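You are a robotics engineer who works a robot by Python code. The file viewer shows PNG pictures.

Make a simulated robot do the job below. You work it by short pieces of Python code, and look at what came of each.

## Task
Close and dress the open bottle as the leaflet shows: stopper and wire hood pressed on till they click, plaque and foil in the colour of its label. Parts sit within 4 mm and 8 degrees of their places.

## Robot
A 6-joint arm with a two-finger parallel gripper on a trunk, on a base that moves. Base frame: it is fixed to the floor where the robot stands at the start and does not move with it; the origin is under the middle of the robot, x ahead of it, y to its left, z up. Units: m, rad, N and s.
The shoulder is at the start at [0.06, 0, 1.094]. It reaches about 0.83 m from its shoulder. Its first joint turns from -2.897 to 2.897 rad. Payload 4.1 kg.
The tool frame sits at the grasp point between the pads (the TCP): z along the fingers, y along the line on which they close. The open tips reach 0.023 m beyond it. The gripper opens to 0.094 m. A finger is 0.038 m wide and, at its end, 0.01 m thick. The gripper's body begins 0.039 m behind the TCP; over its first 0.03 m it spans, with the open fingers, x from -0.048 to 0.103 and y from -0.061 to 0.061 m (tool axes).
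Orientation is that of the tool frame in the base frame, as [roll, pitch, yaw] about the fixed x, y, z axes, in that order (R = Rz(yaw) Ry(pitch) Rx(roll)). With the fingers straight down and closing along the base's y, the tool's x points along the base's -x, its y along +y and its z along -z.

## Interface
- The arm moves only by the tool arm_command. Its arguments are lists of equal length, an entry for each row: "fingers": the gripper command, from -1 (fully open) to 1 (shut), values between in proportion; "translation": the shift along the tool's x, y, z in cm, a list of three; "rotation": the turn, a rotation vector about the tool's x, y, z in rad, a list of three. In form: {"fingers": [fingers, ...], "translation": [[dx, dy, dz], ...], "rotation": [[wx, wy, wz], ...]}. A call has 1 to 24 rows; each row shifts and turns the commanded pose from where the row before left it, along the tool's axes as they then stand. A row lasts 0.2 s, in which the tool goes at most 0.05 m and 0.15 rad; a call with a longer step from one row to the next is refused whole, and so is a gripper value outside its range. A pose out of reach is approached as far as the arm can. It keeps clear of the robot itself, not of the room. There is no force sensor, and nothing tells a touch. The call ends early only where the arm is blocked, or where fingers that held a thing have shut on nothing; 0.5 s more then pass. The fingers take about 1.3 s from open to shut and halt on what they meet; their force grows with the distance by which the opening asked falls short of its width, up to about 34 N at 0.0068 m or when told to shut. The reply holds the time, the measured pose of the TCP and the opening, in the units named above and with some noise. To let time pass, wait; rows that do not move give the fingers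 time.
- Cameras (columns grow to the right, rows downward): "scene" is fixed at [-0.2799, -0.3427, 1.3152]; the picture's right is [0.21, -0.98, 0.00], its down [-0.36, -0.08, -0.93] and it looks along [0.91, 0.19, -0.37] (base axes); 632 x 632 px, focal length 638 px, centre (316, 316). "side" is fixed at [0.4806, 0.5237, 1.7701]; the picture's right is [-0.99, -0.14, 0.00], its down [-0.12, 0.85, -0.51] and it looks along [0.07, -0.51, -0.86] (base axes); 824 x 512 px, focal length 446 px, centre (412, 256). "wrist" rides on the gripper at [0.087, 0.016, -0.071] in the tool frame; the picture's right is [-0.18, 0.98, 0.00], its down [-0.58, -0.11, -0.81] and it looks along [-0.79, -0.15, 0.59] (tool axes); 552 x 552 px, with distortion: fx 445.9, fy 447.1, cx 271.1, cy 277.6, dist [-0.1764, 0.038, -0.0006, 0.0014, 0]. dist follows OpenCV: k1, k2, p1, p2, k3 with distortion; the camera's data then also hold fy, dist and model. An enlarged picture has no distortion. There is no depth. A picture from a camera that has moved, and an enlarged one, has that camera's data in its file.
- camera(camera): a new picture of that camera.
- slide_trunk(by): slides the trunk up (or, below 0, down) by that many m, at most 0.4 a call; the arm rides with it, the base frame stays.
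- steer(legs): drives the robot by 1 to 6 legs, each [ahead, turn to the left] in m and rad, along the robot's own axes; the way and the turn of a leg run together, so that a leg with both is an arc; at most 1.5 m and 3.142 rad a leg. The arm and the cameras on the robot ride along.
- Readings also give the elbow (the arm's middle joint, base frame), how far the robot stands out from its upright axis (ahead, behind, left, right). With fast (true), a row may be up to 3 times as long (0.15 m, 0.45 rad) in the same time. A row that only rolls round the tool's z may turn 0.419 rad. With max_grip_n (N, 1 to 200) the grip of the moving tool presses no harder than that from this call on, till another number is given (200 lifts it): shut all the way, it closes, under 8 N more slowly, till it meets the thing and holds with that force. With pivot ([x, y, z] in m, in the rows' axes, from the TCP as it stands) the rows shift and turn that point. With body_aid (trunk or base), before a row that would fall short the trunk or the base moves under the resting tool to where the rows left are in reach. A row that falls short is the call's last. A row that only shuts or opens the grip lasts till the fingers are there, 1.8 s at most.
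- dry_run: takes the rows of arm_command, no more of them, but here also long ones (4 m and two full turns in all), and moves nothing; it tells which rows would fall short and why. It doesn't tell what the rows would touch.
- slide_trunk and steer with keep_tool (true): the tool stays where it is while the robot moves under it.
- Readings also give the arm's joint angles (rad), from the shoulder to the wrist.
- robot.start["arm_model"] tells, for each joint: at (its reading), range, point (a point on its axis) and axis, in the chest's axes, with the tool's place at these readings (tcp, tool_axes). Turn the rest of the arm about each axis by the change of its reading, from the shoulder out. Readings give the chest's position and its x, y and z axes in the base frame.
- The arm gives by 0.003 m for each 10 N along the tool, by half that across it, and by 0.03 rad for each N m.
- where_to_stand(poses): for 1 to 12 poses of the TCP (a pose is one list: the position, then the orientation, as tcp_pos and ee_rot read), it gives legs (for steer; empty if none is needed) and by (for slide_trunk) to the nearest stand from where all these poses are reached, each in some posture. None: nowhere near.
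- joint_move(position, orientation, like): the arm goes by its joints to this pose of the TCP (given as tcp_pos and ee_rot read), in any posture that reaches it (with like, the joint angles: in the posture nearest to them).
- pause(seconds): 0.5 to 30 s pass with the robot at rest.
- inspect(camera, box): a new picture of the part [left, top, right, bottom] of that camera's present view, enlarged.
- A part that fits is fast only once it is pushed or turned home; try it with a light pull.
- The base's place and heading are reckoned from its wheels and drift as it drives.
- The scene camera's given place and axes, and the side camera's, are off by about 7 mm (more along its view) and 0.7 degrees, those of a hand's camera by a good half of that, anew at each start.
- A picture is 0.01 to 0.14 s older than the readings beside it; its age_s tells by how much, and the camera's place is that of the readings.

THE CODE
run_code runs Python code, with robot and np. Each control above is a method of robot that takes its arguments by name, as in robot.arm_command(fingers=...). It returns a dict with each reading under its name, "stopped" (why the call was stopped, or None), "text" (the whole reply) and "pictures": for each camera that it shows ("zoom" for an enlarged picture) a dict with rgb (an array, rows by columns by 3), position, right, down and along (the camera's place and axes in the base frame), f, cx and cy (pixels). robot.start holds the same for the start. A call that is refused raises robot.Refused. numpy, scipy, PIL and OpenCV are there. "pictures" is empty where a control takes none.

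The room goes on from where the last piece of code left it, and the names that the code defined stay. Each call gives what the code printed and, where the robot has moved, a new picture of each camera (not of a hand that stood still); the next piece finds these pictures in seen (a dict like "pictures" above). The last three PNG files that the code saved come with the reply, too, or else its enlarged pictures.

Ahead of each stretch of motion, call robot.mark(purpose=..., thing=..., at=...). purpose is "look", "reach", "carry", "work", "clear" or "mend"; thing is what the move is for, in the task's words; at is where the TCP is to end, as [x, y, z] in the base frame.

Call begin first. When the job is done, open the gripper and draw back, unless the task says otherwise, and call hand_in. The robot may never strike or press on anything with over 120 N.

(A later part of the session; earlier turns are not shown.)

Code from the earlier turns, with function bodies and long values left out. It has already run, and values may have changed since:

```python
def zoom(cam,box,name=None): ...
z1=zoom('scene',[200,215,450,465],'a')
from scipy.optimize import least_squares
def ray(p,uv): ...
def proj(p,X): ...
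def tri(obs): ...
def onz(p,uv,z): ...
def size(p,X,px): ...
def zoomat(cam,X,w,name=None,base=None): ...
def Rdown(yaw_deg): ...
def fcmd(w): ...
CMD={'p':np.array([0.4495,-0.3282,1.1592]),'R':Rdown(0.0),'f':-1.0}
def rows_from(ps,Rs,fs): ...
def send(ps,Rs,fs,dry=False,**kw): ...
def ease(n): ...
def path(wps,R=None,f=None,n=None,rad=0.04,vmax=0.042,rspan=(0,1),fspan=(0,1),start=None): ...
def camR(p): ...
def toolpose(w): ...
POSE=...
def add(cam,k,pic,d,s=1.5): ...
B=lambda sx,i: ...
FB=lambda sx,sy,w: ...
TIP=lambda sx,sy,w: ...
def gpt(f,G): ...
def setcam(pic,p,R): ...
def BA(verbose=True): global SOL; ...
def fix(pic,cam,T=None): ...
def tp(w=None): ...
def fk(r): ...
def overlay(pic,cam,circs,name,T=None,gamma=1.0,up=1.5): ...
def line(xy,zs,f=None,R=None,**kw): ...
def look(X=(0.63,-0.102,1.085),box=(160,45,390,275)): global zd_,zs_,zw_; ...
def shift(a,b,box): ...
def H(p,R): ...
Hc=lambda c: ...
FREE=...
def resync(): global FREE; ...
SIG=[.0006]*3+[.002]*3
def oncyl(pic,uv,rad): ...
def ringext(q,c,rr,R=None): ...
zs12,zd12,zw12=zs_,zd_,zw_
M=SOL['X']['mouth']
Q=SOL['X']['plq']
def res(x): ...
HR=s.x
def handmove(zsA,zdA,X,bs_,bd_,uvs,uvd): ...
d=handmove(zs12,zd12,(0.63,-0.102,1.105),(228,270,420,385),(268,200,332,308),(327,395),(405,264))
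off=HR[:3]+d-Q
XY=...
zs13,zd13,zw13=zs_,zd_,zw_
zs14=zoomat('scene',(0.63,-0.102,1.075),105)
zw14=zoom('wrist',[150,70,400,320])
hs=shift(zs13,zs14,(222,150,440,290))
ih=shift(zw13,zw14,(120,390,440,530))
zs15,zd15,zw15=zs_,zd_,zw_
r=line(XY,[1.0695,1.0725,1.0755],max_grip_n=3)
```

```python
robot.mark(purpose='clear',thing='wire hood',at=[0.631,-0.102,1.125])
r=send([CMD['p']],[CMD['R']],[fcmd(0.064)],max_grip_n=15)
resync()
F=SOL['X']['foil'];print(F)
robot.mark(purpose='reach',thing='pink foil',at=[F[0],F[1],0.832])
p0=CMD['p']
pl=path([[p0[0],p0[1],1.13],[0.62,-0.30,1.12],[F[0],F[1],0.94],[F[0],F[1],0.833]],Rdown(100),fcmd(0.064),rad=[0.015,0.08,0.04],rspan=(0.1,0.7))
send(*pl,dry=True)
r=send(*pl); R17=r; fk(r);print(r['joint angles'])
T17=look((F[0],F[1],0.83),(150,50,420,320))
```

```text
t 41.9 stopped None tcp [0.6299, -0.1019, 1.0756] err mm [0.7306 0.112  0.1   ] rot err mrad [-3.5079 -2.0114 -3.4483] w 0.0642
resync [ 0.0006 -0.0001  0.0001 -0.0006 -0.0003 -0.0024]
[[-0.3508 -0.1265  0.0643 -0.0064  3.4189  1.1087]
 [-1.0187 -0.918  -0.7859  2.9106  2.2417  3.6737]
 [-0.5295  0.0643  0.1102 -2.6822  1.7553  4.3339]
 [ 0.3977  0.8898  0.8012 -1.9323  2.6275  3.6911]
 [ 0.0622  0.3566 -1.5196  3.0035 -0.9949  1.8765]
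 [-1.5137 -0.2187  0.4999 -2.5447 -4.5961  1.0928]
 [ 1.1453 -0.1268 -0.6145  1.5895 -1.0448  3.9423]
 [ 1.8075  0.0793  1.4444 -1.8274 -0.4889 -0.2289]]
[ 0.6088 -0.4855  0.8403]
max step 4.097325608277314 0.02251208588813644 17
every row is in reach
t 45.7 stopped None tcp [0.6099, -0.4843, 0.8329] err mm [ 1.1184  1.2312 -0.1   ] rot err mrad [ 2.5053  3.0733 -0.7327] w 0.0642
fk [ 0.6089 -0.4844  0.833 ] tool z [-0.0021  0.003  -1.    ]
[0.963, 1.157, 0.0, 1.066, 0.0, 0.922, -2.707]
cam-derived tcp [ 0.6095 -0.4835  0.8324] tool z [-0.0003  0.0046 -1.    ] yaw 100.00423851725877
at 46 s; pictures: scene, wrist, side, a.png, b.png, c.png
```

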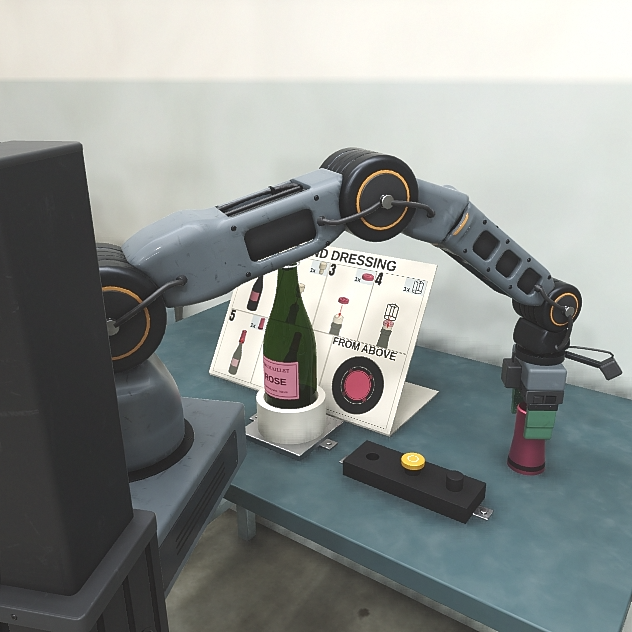

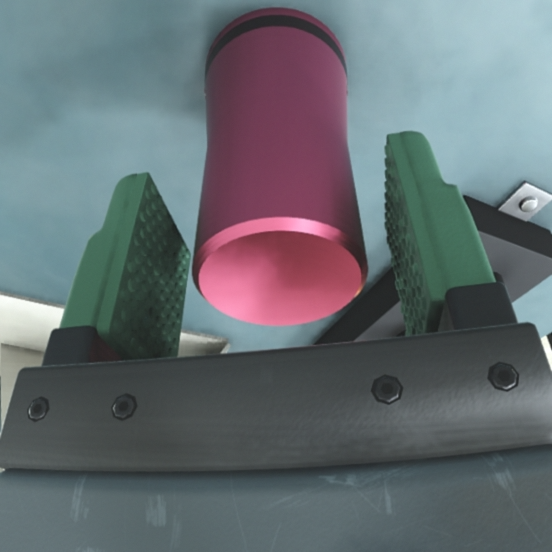

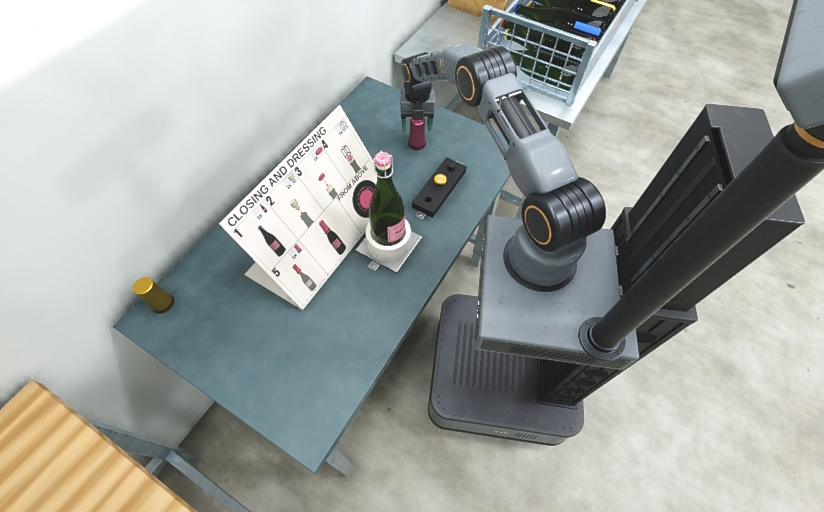

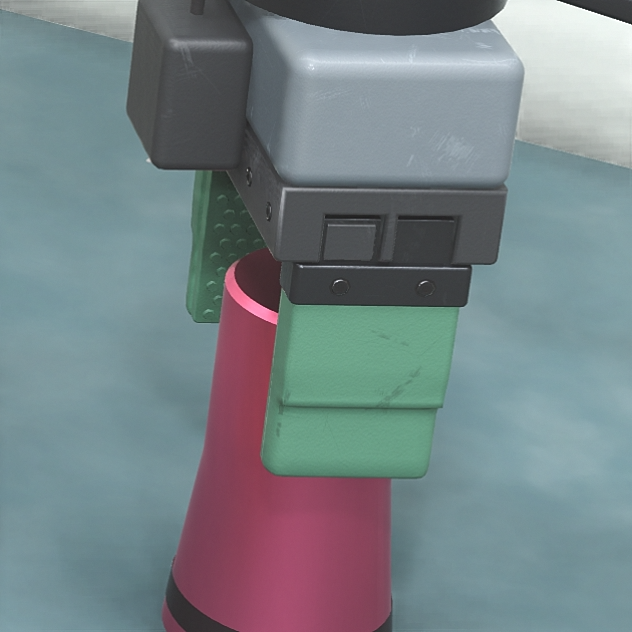

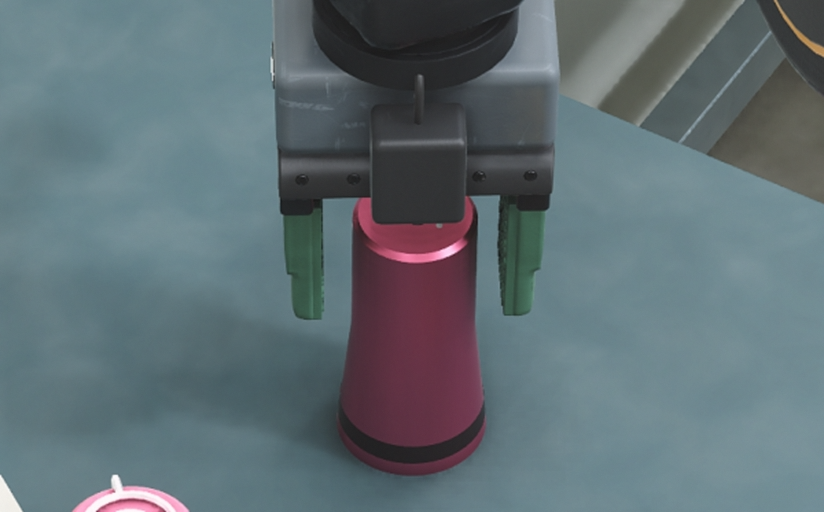

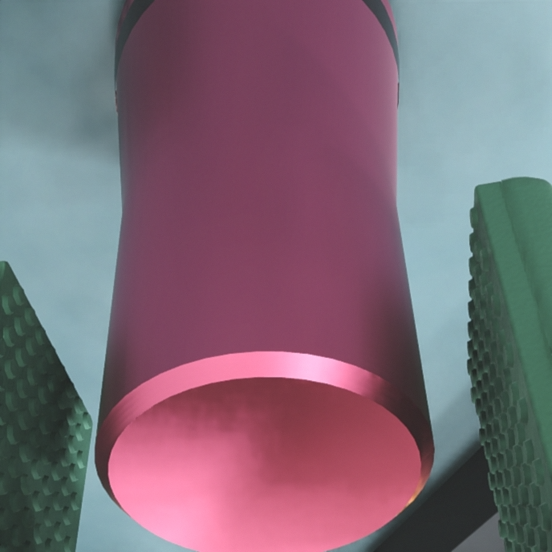

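```python
zs17,zd17,zw17=zs_,zd_,zw_;W17=seen['wrist']
POSE[17]=(*T17,SIG)
add('scene',17,zs17,{FB(1,1,.0642):(425,288),FB(-1,1,.0642):(340,287),B(-1,2):(268.5,211),B(-1,1):(248.5,175)})
add('side',17,zd17,{B(-1,2):(530,175),B(-1,1):(479,176.5),B(-1,-1):(354,179),B(-1,-2):(303,180)})
BA(False);Tq=SOL['T'][17];F=SOL['X']['foil'];print(Tq[0],F)
FREE.append((Hc(CMD),H(*Tq)))
def res(x):
    return np.r_[(ringext(fix(zw17,'wrist',Tq),x[:3],x[3])-[108,377,422,0])[:3],2*(ringext(fix(W17,'wrist',Tq),x[:3],x[3])-[199,231,362,326]),(x[:3]-F)/.0007]
s=least_squares(res,np.r_[F,.02],x_scale=1e-3);print(s.x,s.fun);FT=s.x
print(FT[:3]-Tq[0],Tq[1].inv().apply(FT[:3]-Tq[0]))
bd2=zoomat('side',M+[0,0,.005],60,'b')
```

```text
[ 0.6094 -0.4839  0.8329] [ 0.6088 -0.4853  0.8402]
[ 0.6083 -0.4847  0.8412  0.0205] [ 0.3527  0.3619  0.0799 -0.2572 -0.6828 -0.2955  0.0998 -0.7186  0.971
  1.3938]
[-0.0011 -0.0008  0.0083] [ 0.0005  0.0012 -0.0083]
at 46 s; pictures: b.png
```

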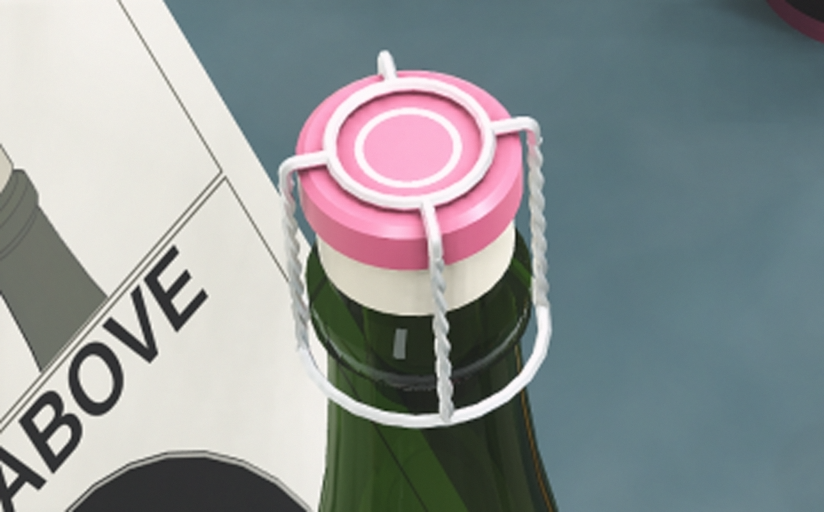

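```python
p1=CMD['p']+[-0.0011,-0.0008,0]
r=send([p1,p1],[CMD['R']]*2,[fcmd(0.057),1.0],max_grip_n=12);fk(r)
assert 0.040<r['gripper_width']<0.050
resync()
robot.mark(purpose='carry',thing='pink foil',at=[0.631,-0.1025,1.076])
p0=CMD['p']
pl=path([[p0[0],p0[1],0.92],[0.618,-0.31,1.205],[0.631,-0.1025,1.205],[0.631,-0.1025,1.185]],Rdown(103),1.0,rad=[0.04,0.10,0.015],rspan=(0.15,0.9))
send(*pl,dry=True)
r=send(*pl); R18=r; fk(r)
T18=look((0.63,-0.102,1.12),(110,0,440,330))
```

```text
t 47.8 stopped None tcp [0.6078, -0.4852, 0.8345] err mm [0.1184 1.1312 1.5   ] rot err mrad [-2.2439  1.2254 -3.7382] w 0.0456
fk [ 0.6076 -0.4852  0.8339] tool z [-0.0006 -0.0021 -1.    ]
resync [ 0.0001  0.0002 -0.      0.0004  0.      0.0003]
[[-0.4643 -0.1889  0.1289 -0.3944  3.409   0.8305]
 [-1.1089 -1.1325 -0.7486  2.5227  2.2317  3.3953]
 [-0.6178 -0.168   0.1457 -3.07    1.7445  4.0555]
 [ 0.348   0.7613  0.7793 -2.3202  2.6169  3.4128]
 [-0.0608  0.142  -1.4366  2.6161 -1.0045  1.5975]
 [-1.5636 -0.3537  0.4785 -2.9316 -4.6063  0.8131]
 [ 1.2243 -0.4207 -0.8094  1.2021 -1.0549  3.6633]
 [ 1.7574 -0.0476  1.4231 -2.215  -0.4987 -0.5078]
 [ 0.4857  1.408   0.0391  4.4459  0.641   0.2637]]
max step 3.9981490506397215 0.004428782382944816 18
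every row is in reach
t 51.8 stopped None tcp [0.6315, -0.1006, 1.1865] err mm [0.5 1.9 1.5] rot err mrad [-2.5727 -2.2176 -7.0941] w 0.0454
fk [ 0.6315 -0.1004  1.1853] tool z [ 0.0018 -0.0026 -1.    ]
cam-derived tcp [ 0.6316 -0.1016  1.1851] tool z [ 0.0043 -0.0033 -1.    ] yaw 102.75366651464067
at 52 s; pictures: scene, wrist, side, a.png, b.png, c.png
```

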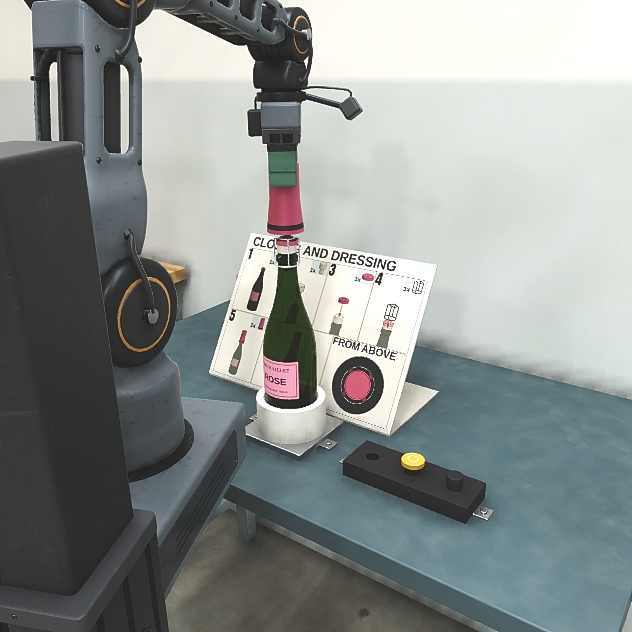

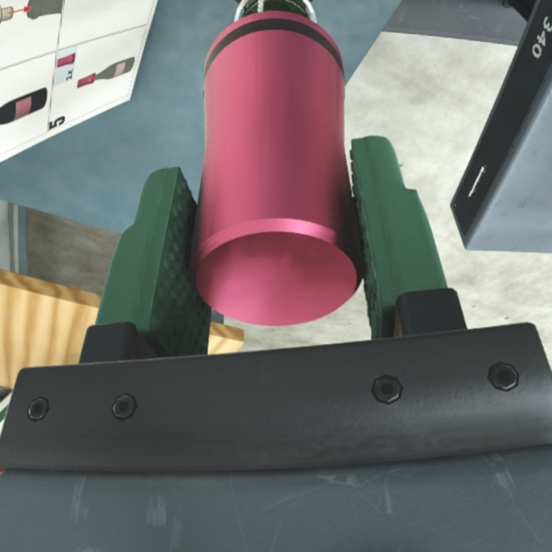

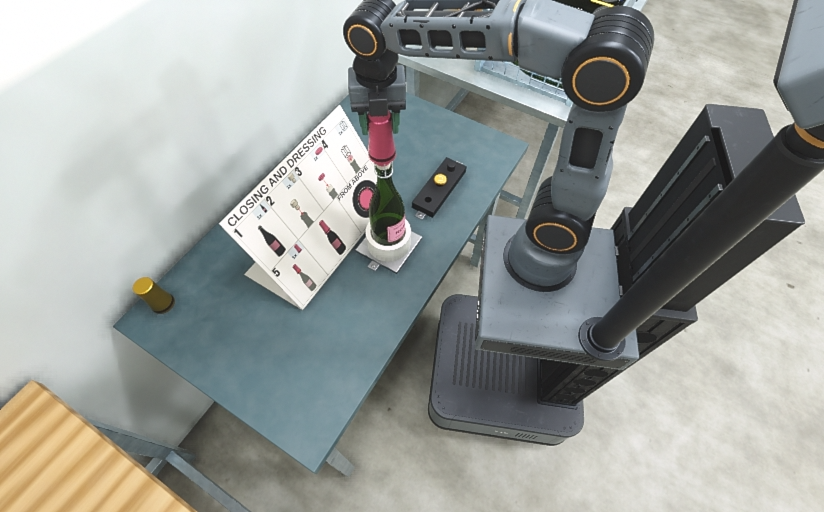

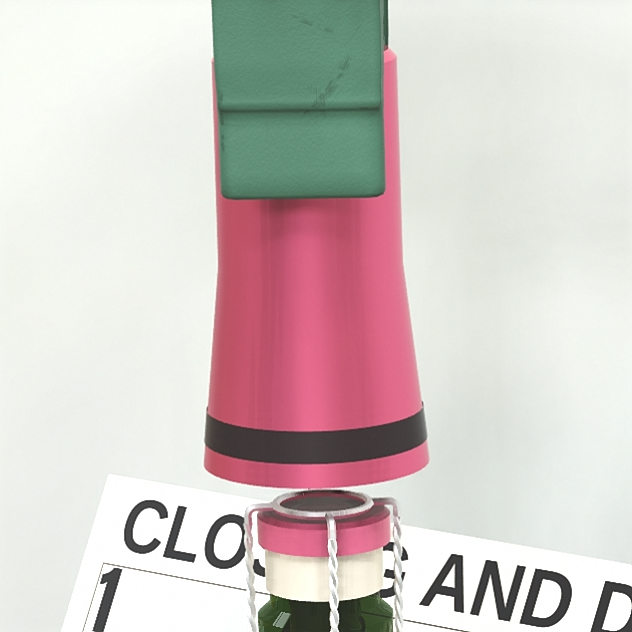

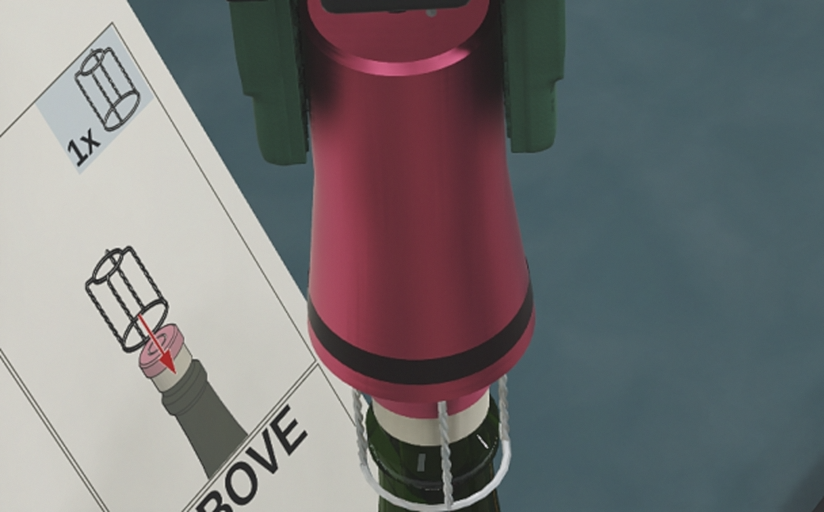

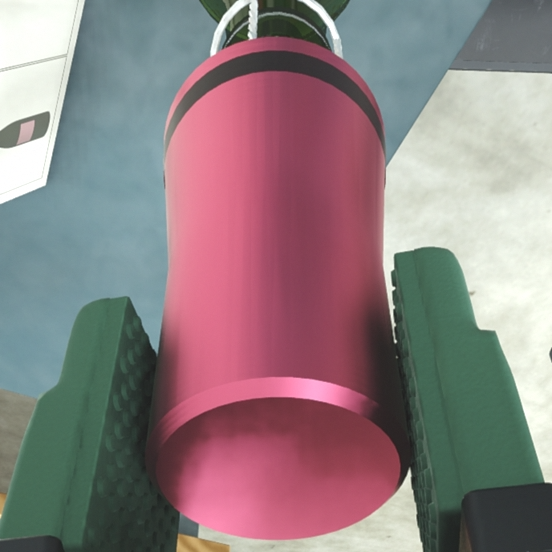

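```python
zs18,zd18,zw18=zs_,zd_,zw_
Q=SOL['X']['plq']
def res(x):
    return np.r_[(ringext(fix(zs18,'scene'),x[:3],x[3])-[204,0,429,487])[[0,2,3]],(ringext(fix(zd18,'side'),x[:3],x[3])-[308,0,536,402])[[0,2,3]]]
s=least_squares(res,np.r_[Q+[0,0,.012],.028],x_scale=1e-3);FBt=s.x;print(FBt,FBt[:3]-Q,s.fun)
def res(x):
    return np.r_[(ringext(fix(zs18,'scene'),x[:3],x[3])-[211,0,397,0])[[0,2]],(ringext(fix(zd18,'side'),x[:3]+[0,0,.002],.0205)-[307,0,490,62])[[0,2,3]]]
s=least_squares(res,np.r_[Q+[0,0,.112],.0225],x_scale=1e-3);FTp=s.x;print(FTp,FTp[:3]-Q,s.fun)
```

```text
[ 0.6314 -0.1013  1.0916  0.0284] [0.0001 0.0013 0.0125] [-0.417   0.1481  0.2471  0.1277 -0.2344 -0.3395]
[ 0.6313 -0.1013  1.1914  0.0225] [-0.      0.0014  0.1123] [-0.0187 -0.0188  0.5482 -0.5527 -0.029 ]
at 52 s; pictures: none, as the robot has not moved
```

```python
XY=CMD['p'][:2]+[0.0,-0.0013]
r=line(XY,[1.179,1.169,1.157,1.145,1.135,1.126,1.117,1.107,1.097,1.088,1.081,1.0765,1.0735]);fk(r)
T19=look((0.63,-0.102,1.045),(110,0,440,330))
print('in hand',shift(zw18,zw_,(170,350,390,530)),'foil in scene',shift(zs18,zs_,(210,380,425,480)))
```

```text
t 54.6 stopped None tcp [0.6317, -0.1037, 1.0763] err mm [0.7 0.1 2.8] rot err mrad [-2.1297 -4.1679 -7.0911] w 0.0454
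fk [ 0.63   -0.1032  1.0756] tool z [ 0.0026 -0.0011 -1.    ]
cam-derived tcp [ 0.6314 -0.1046  1.075 ] tool z [ 0.0041 -0.0019 -1.    ] yaw 102.78010181193832
in hand [-0.3428  0.0078  0.9887] foil in scene [ 14.1934 126.6875   0.7684]
at 55 s; pictures: scene, wrist, side, a.png, b.png, c.png
```

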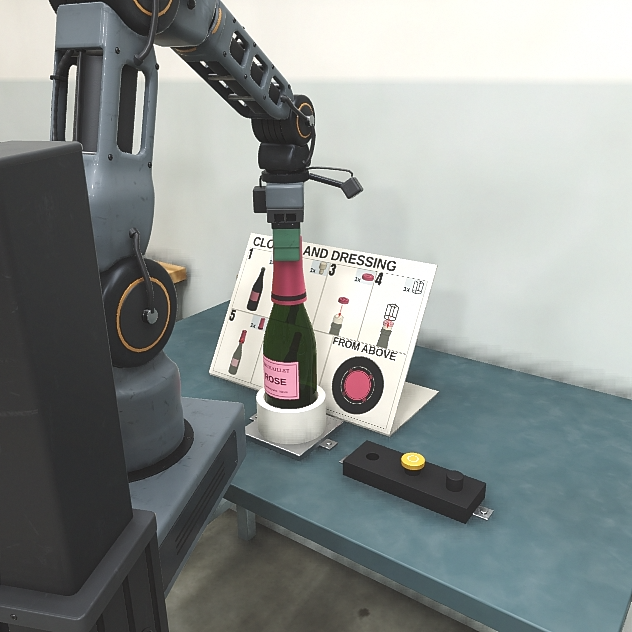

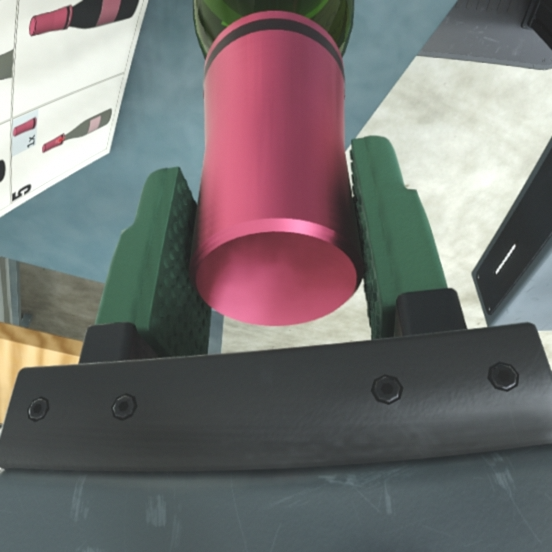

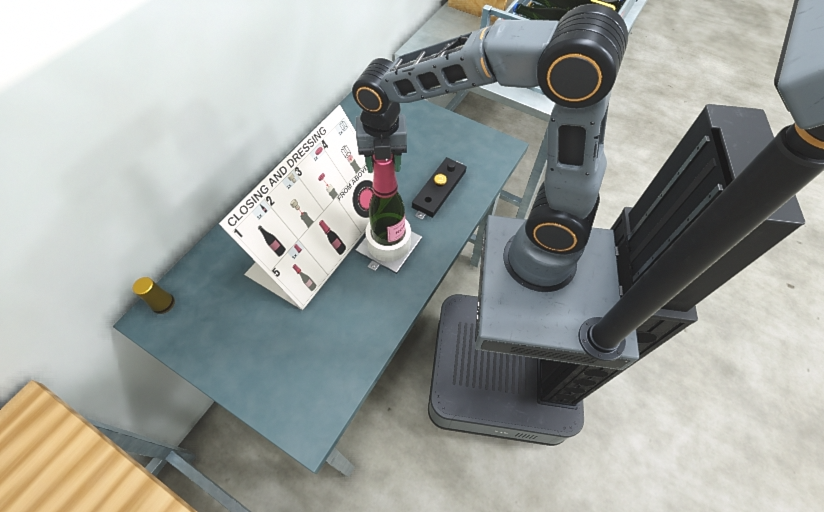

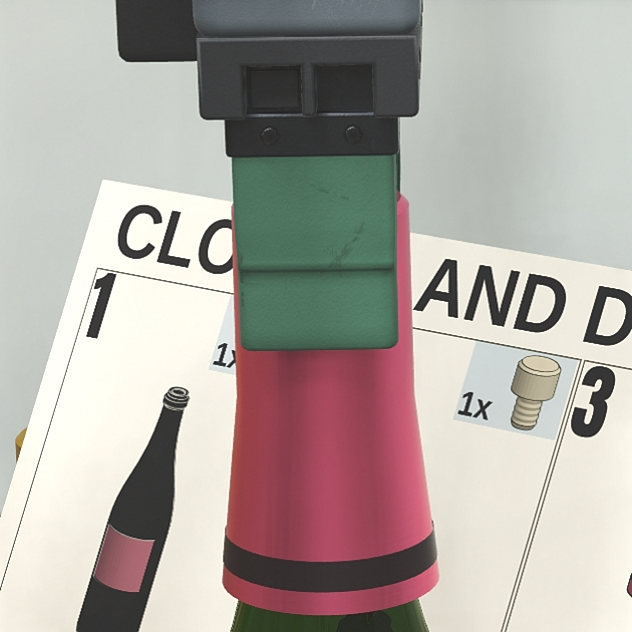

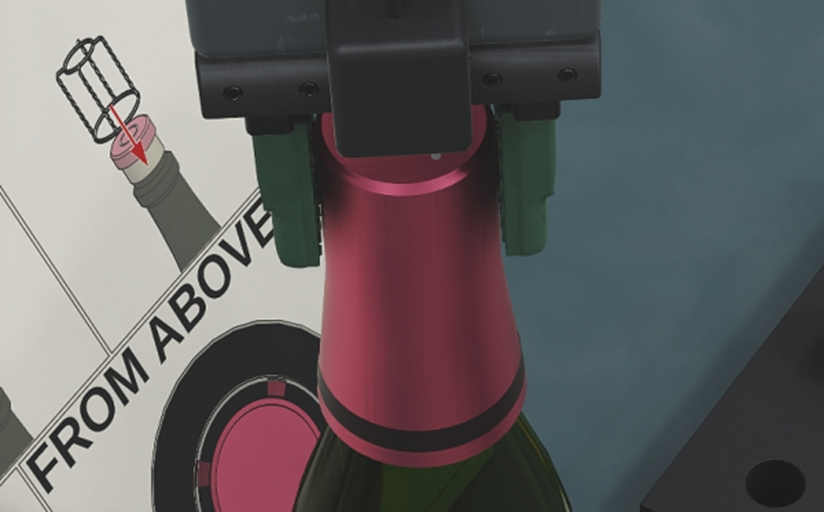

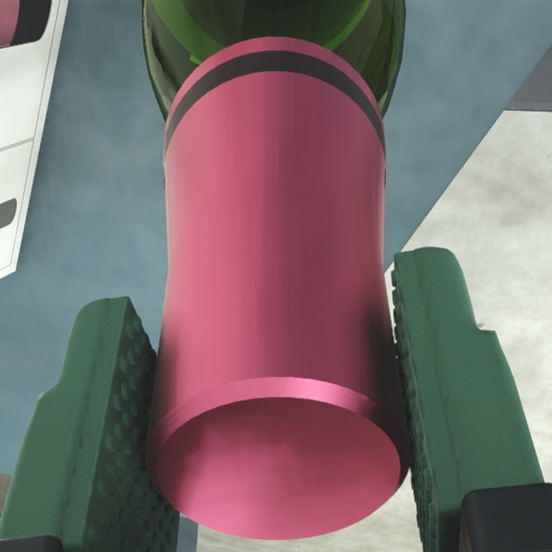

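```python
zs19,zd19,zw19=zs_,zd_,zw_
def res(x):
    return np.r_[(ringext(fix(zs19,'scene'),x[:3],x[3])-[222,0,439,614])[[0,2,3]],(ringext(fix(zd19,'side'),x[:3],x[3])-[318,0,527,467])[[0,2,3]]]
s=least_squares(res,np.r_[Q-[0,0,.1],.028],x_scale=1e-3);FB2=s.x;print(FB2,FB2[:3]-Q,s.fun,'travel',FB2[2]-FBt[2],'commanded',1.0735-1.185)
def res(x):
    return np.r_[(ringext(fix(zs19,'scene'),x[:3]-[0,0,.002],x[3])-[231,0,409,0])[[0,2]],(ringext(fix(zd19,'side'),x[:3],.0205)-[321,0,487,183])[[0,2,3]]]
s=least_squares(res,np.r_[Q,.0225],x_scale=1e-3);print('top',s.x,s.x[:3]-Q,s.fun)
```

```text
[ 0.6307 -0.1037  0.9818  0.0284] [-0.0006 -0.001  -0.0973] [ 0.2685  0.1628 -0.3781  0.1939 -0.0037  0.5571] travel -0.10979514381609012 commanded -0.11150000000000015
top [ 0.6306 -0.1038  1.0841  0.0225] [-0.0007 -0.0011  0.005 ] [-0.0134 -0.0135  0.4176 -0.4208 -0.022 ]
at 55 s; pictures: none, as the robot has not moved
```

```python
robot.mark(purpose='clear',thing='pink foil',at=[0.56,-0.20,1.19])
r=send([CMD['p']],[CMD['R']],[fcmd(0.068)])
p0=CMD['p']
pl=path([[p0[0],p0[1],1.16],[0.56,-0.20,1.19]],None,-1.0,rad=0.035,fspan=(0,0.6))
r=send(*pl,max_grip_n=200)
fs_=zoomat('scene',(0.63,-0.102,1.03),105,'a');fd_=zoomat('side',(0.63,-0.102,1.03),110,'b');fa=zoom('scene',[190,215,520,545],'c')
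```

```text
t 55.4 stopped None tcp [0.6312, -0.104, 1.0749] err mm [ 0.2 -0.2  1.4] rot err mrad [-2.1297 -4.1679 -7.0911] w 0.0676
t 57.4 stopped None tcp [0.559, -0.1987, 1.1935] err mm [-1.   1.3  3.5] rot err mrad [-1.5916 -2.0009 -1.0949] w 0.0935
at 57 s; pictures: scene, wrist, side, a.png, b.png, c.png
```

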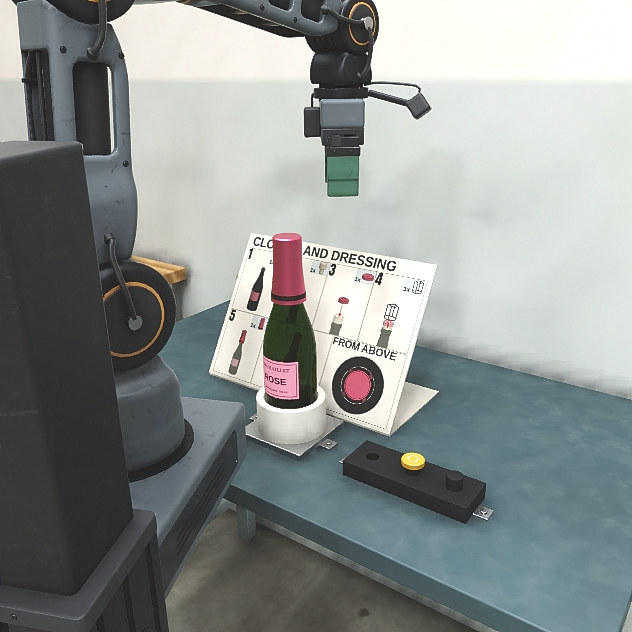

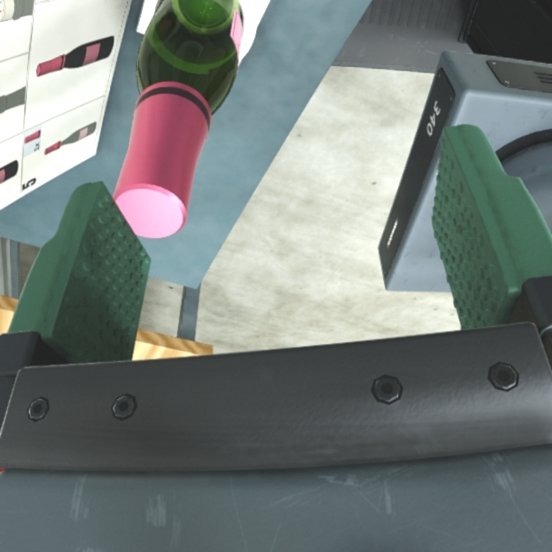

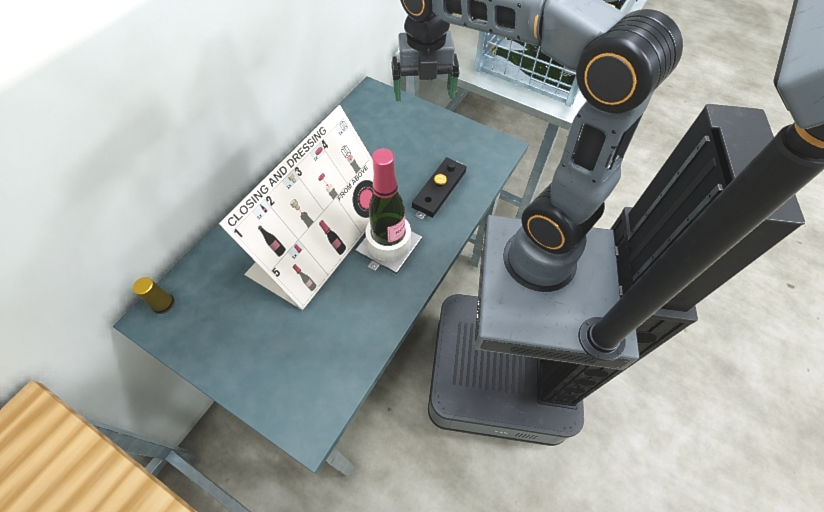

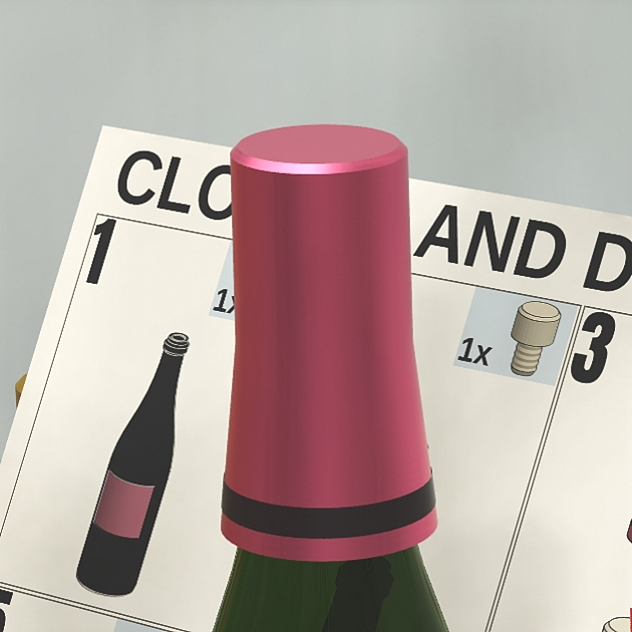

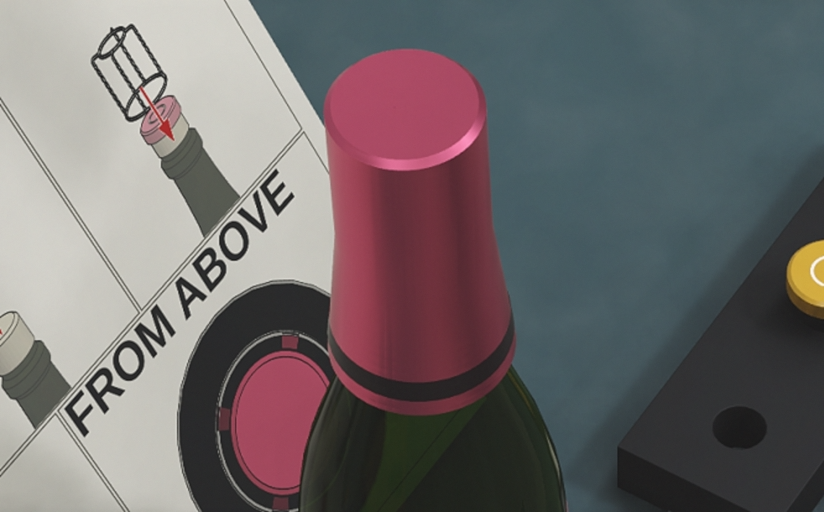

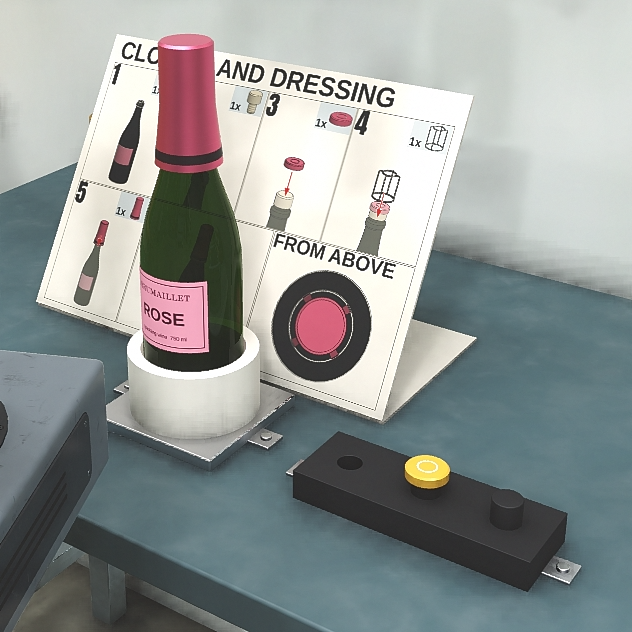

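```python
b=least_squares(lambda x:np.r_[(ringext(fix(fs_,'scene'),x[:3],x[3])-[220,0,437,561])[[0,2,3]],(ringext(fix(fd_,'side'),x[:3],x[3])-[327,0,516,415])[[0,2,3]]],np.r_[Q-[0,0,.1],.028],x_scale=1e-3).x
t=least_squares(lambda x:np.r_[ringext(fix(fs_,'scene'),x[:3],x[3])-[237,124,401,164],ringext(fix(fd_,'side'),x[:3],x[3])-[331,49,480,159]],np.r_[Q,.0205],x_scale=1e-3).x
print('bottom',b[:3]-Q,'top',t[:3]-Q,'tilt deg',np.degrees(np.hypot(*(t-b)[:2])/(t-b)[2]))
print('label shift px',shift(z1,zoom('scene',[200,215,450,465]),(160,355,255,465)))
```

```text
bottom [-0.0006 -0.0005 -0.0977] top [-0.0009 -0.0009  0.0043] tilt deg 0.29840539550991124
label shift px [ 0.0208 -0.0039  0.9916]
at 57 s; pictures: 161_zoom.png
```

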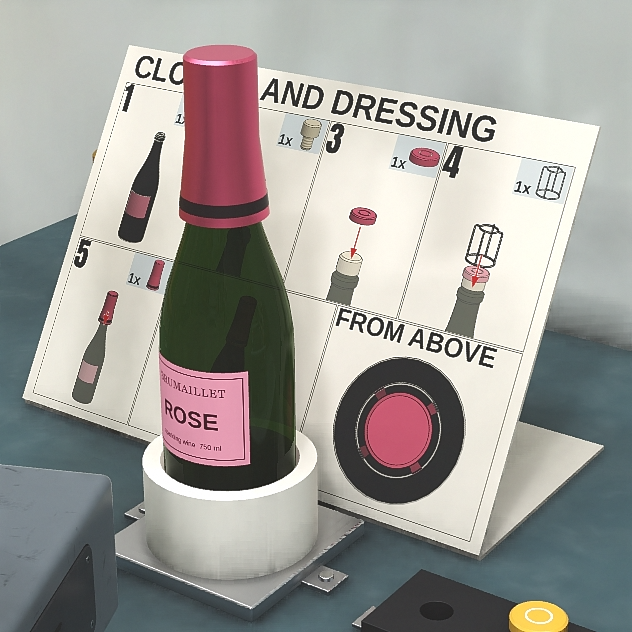

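Request:
hand_in()

```text
Handed in.
```

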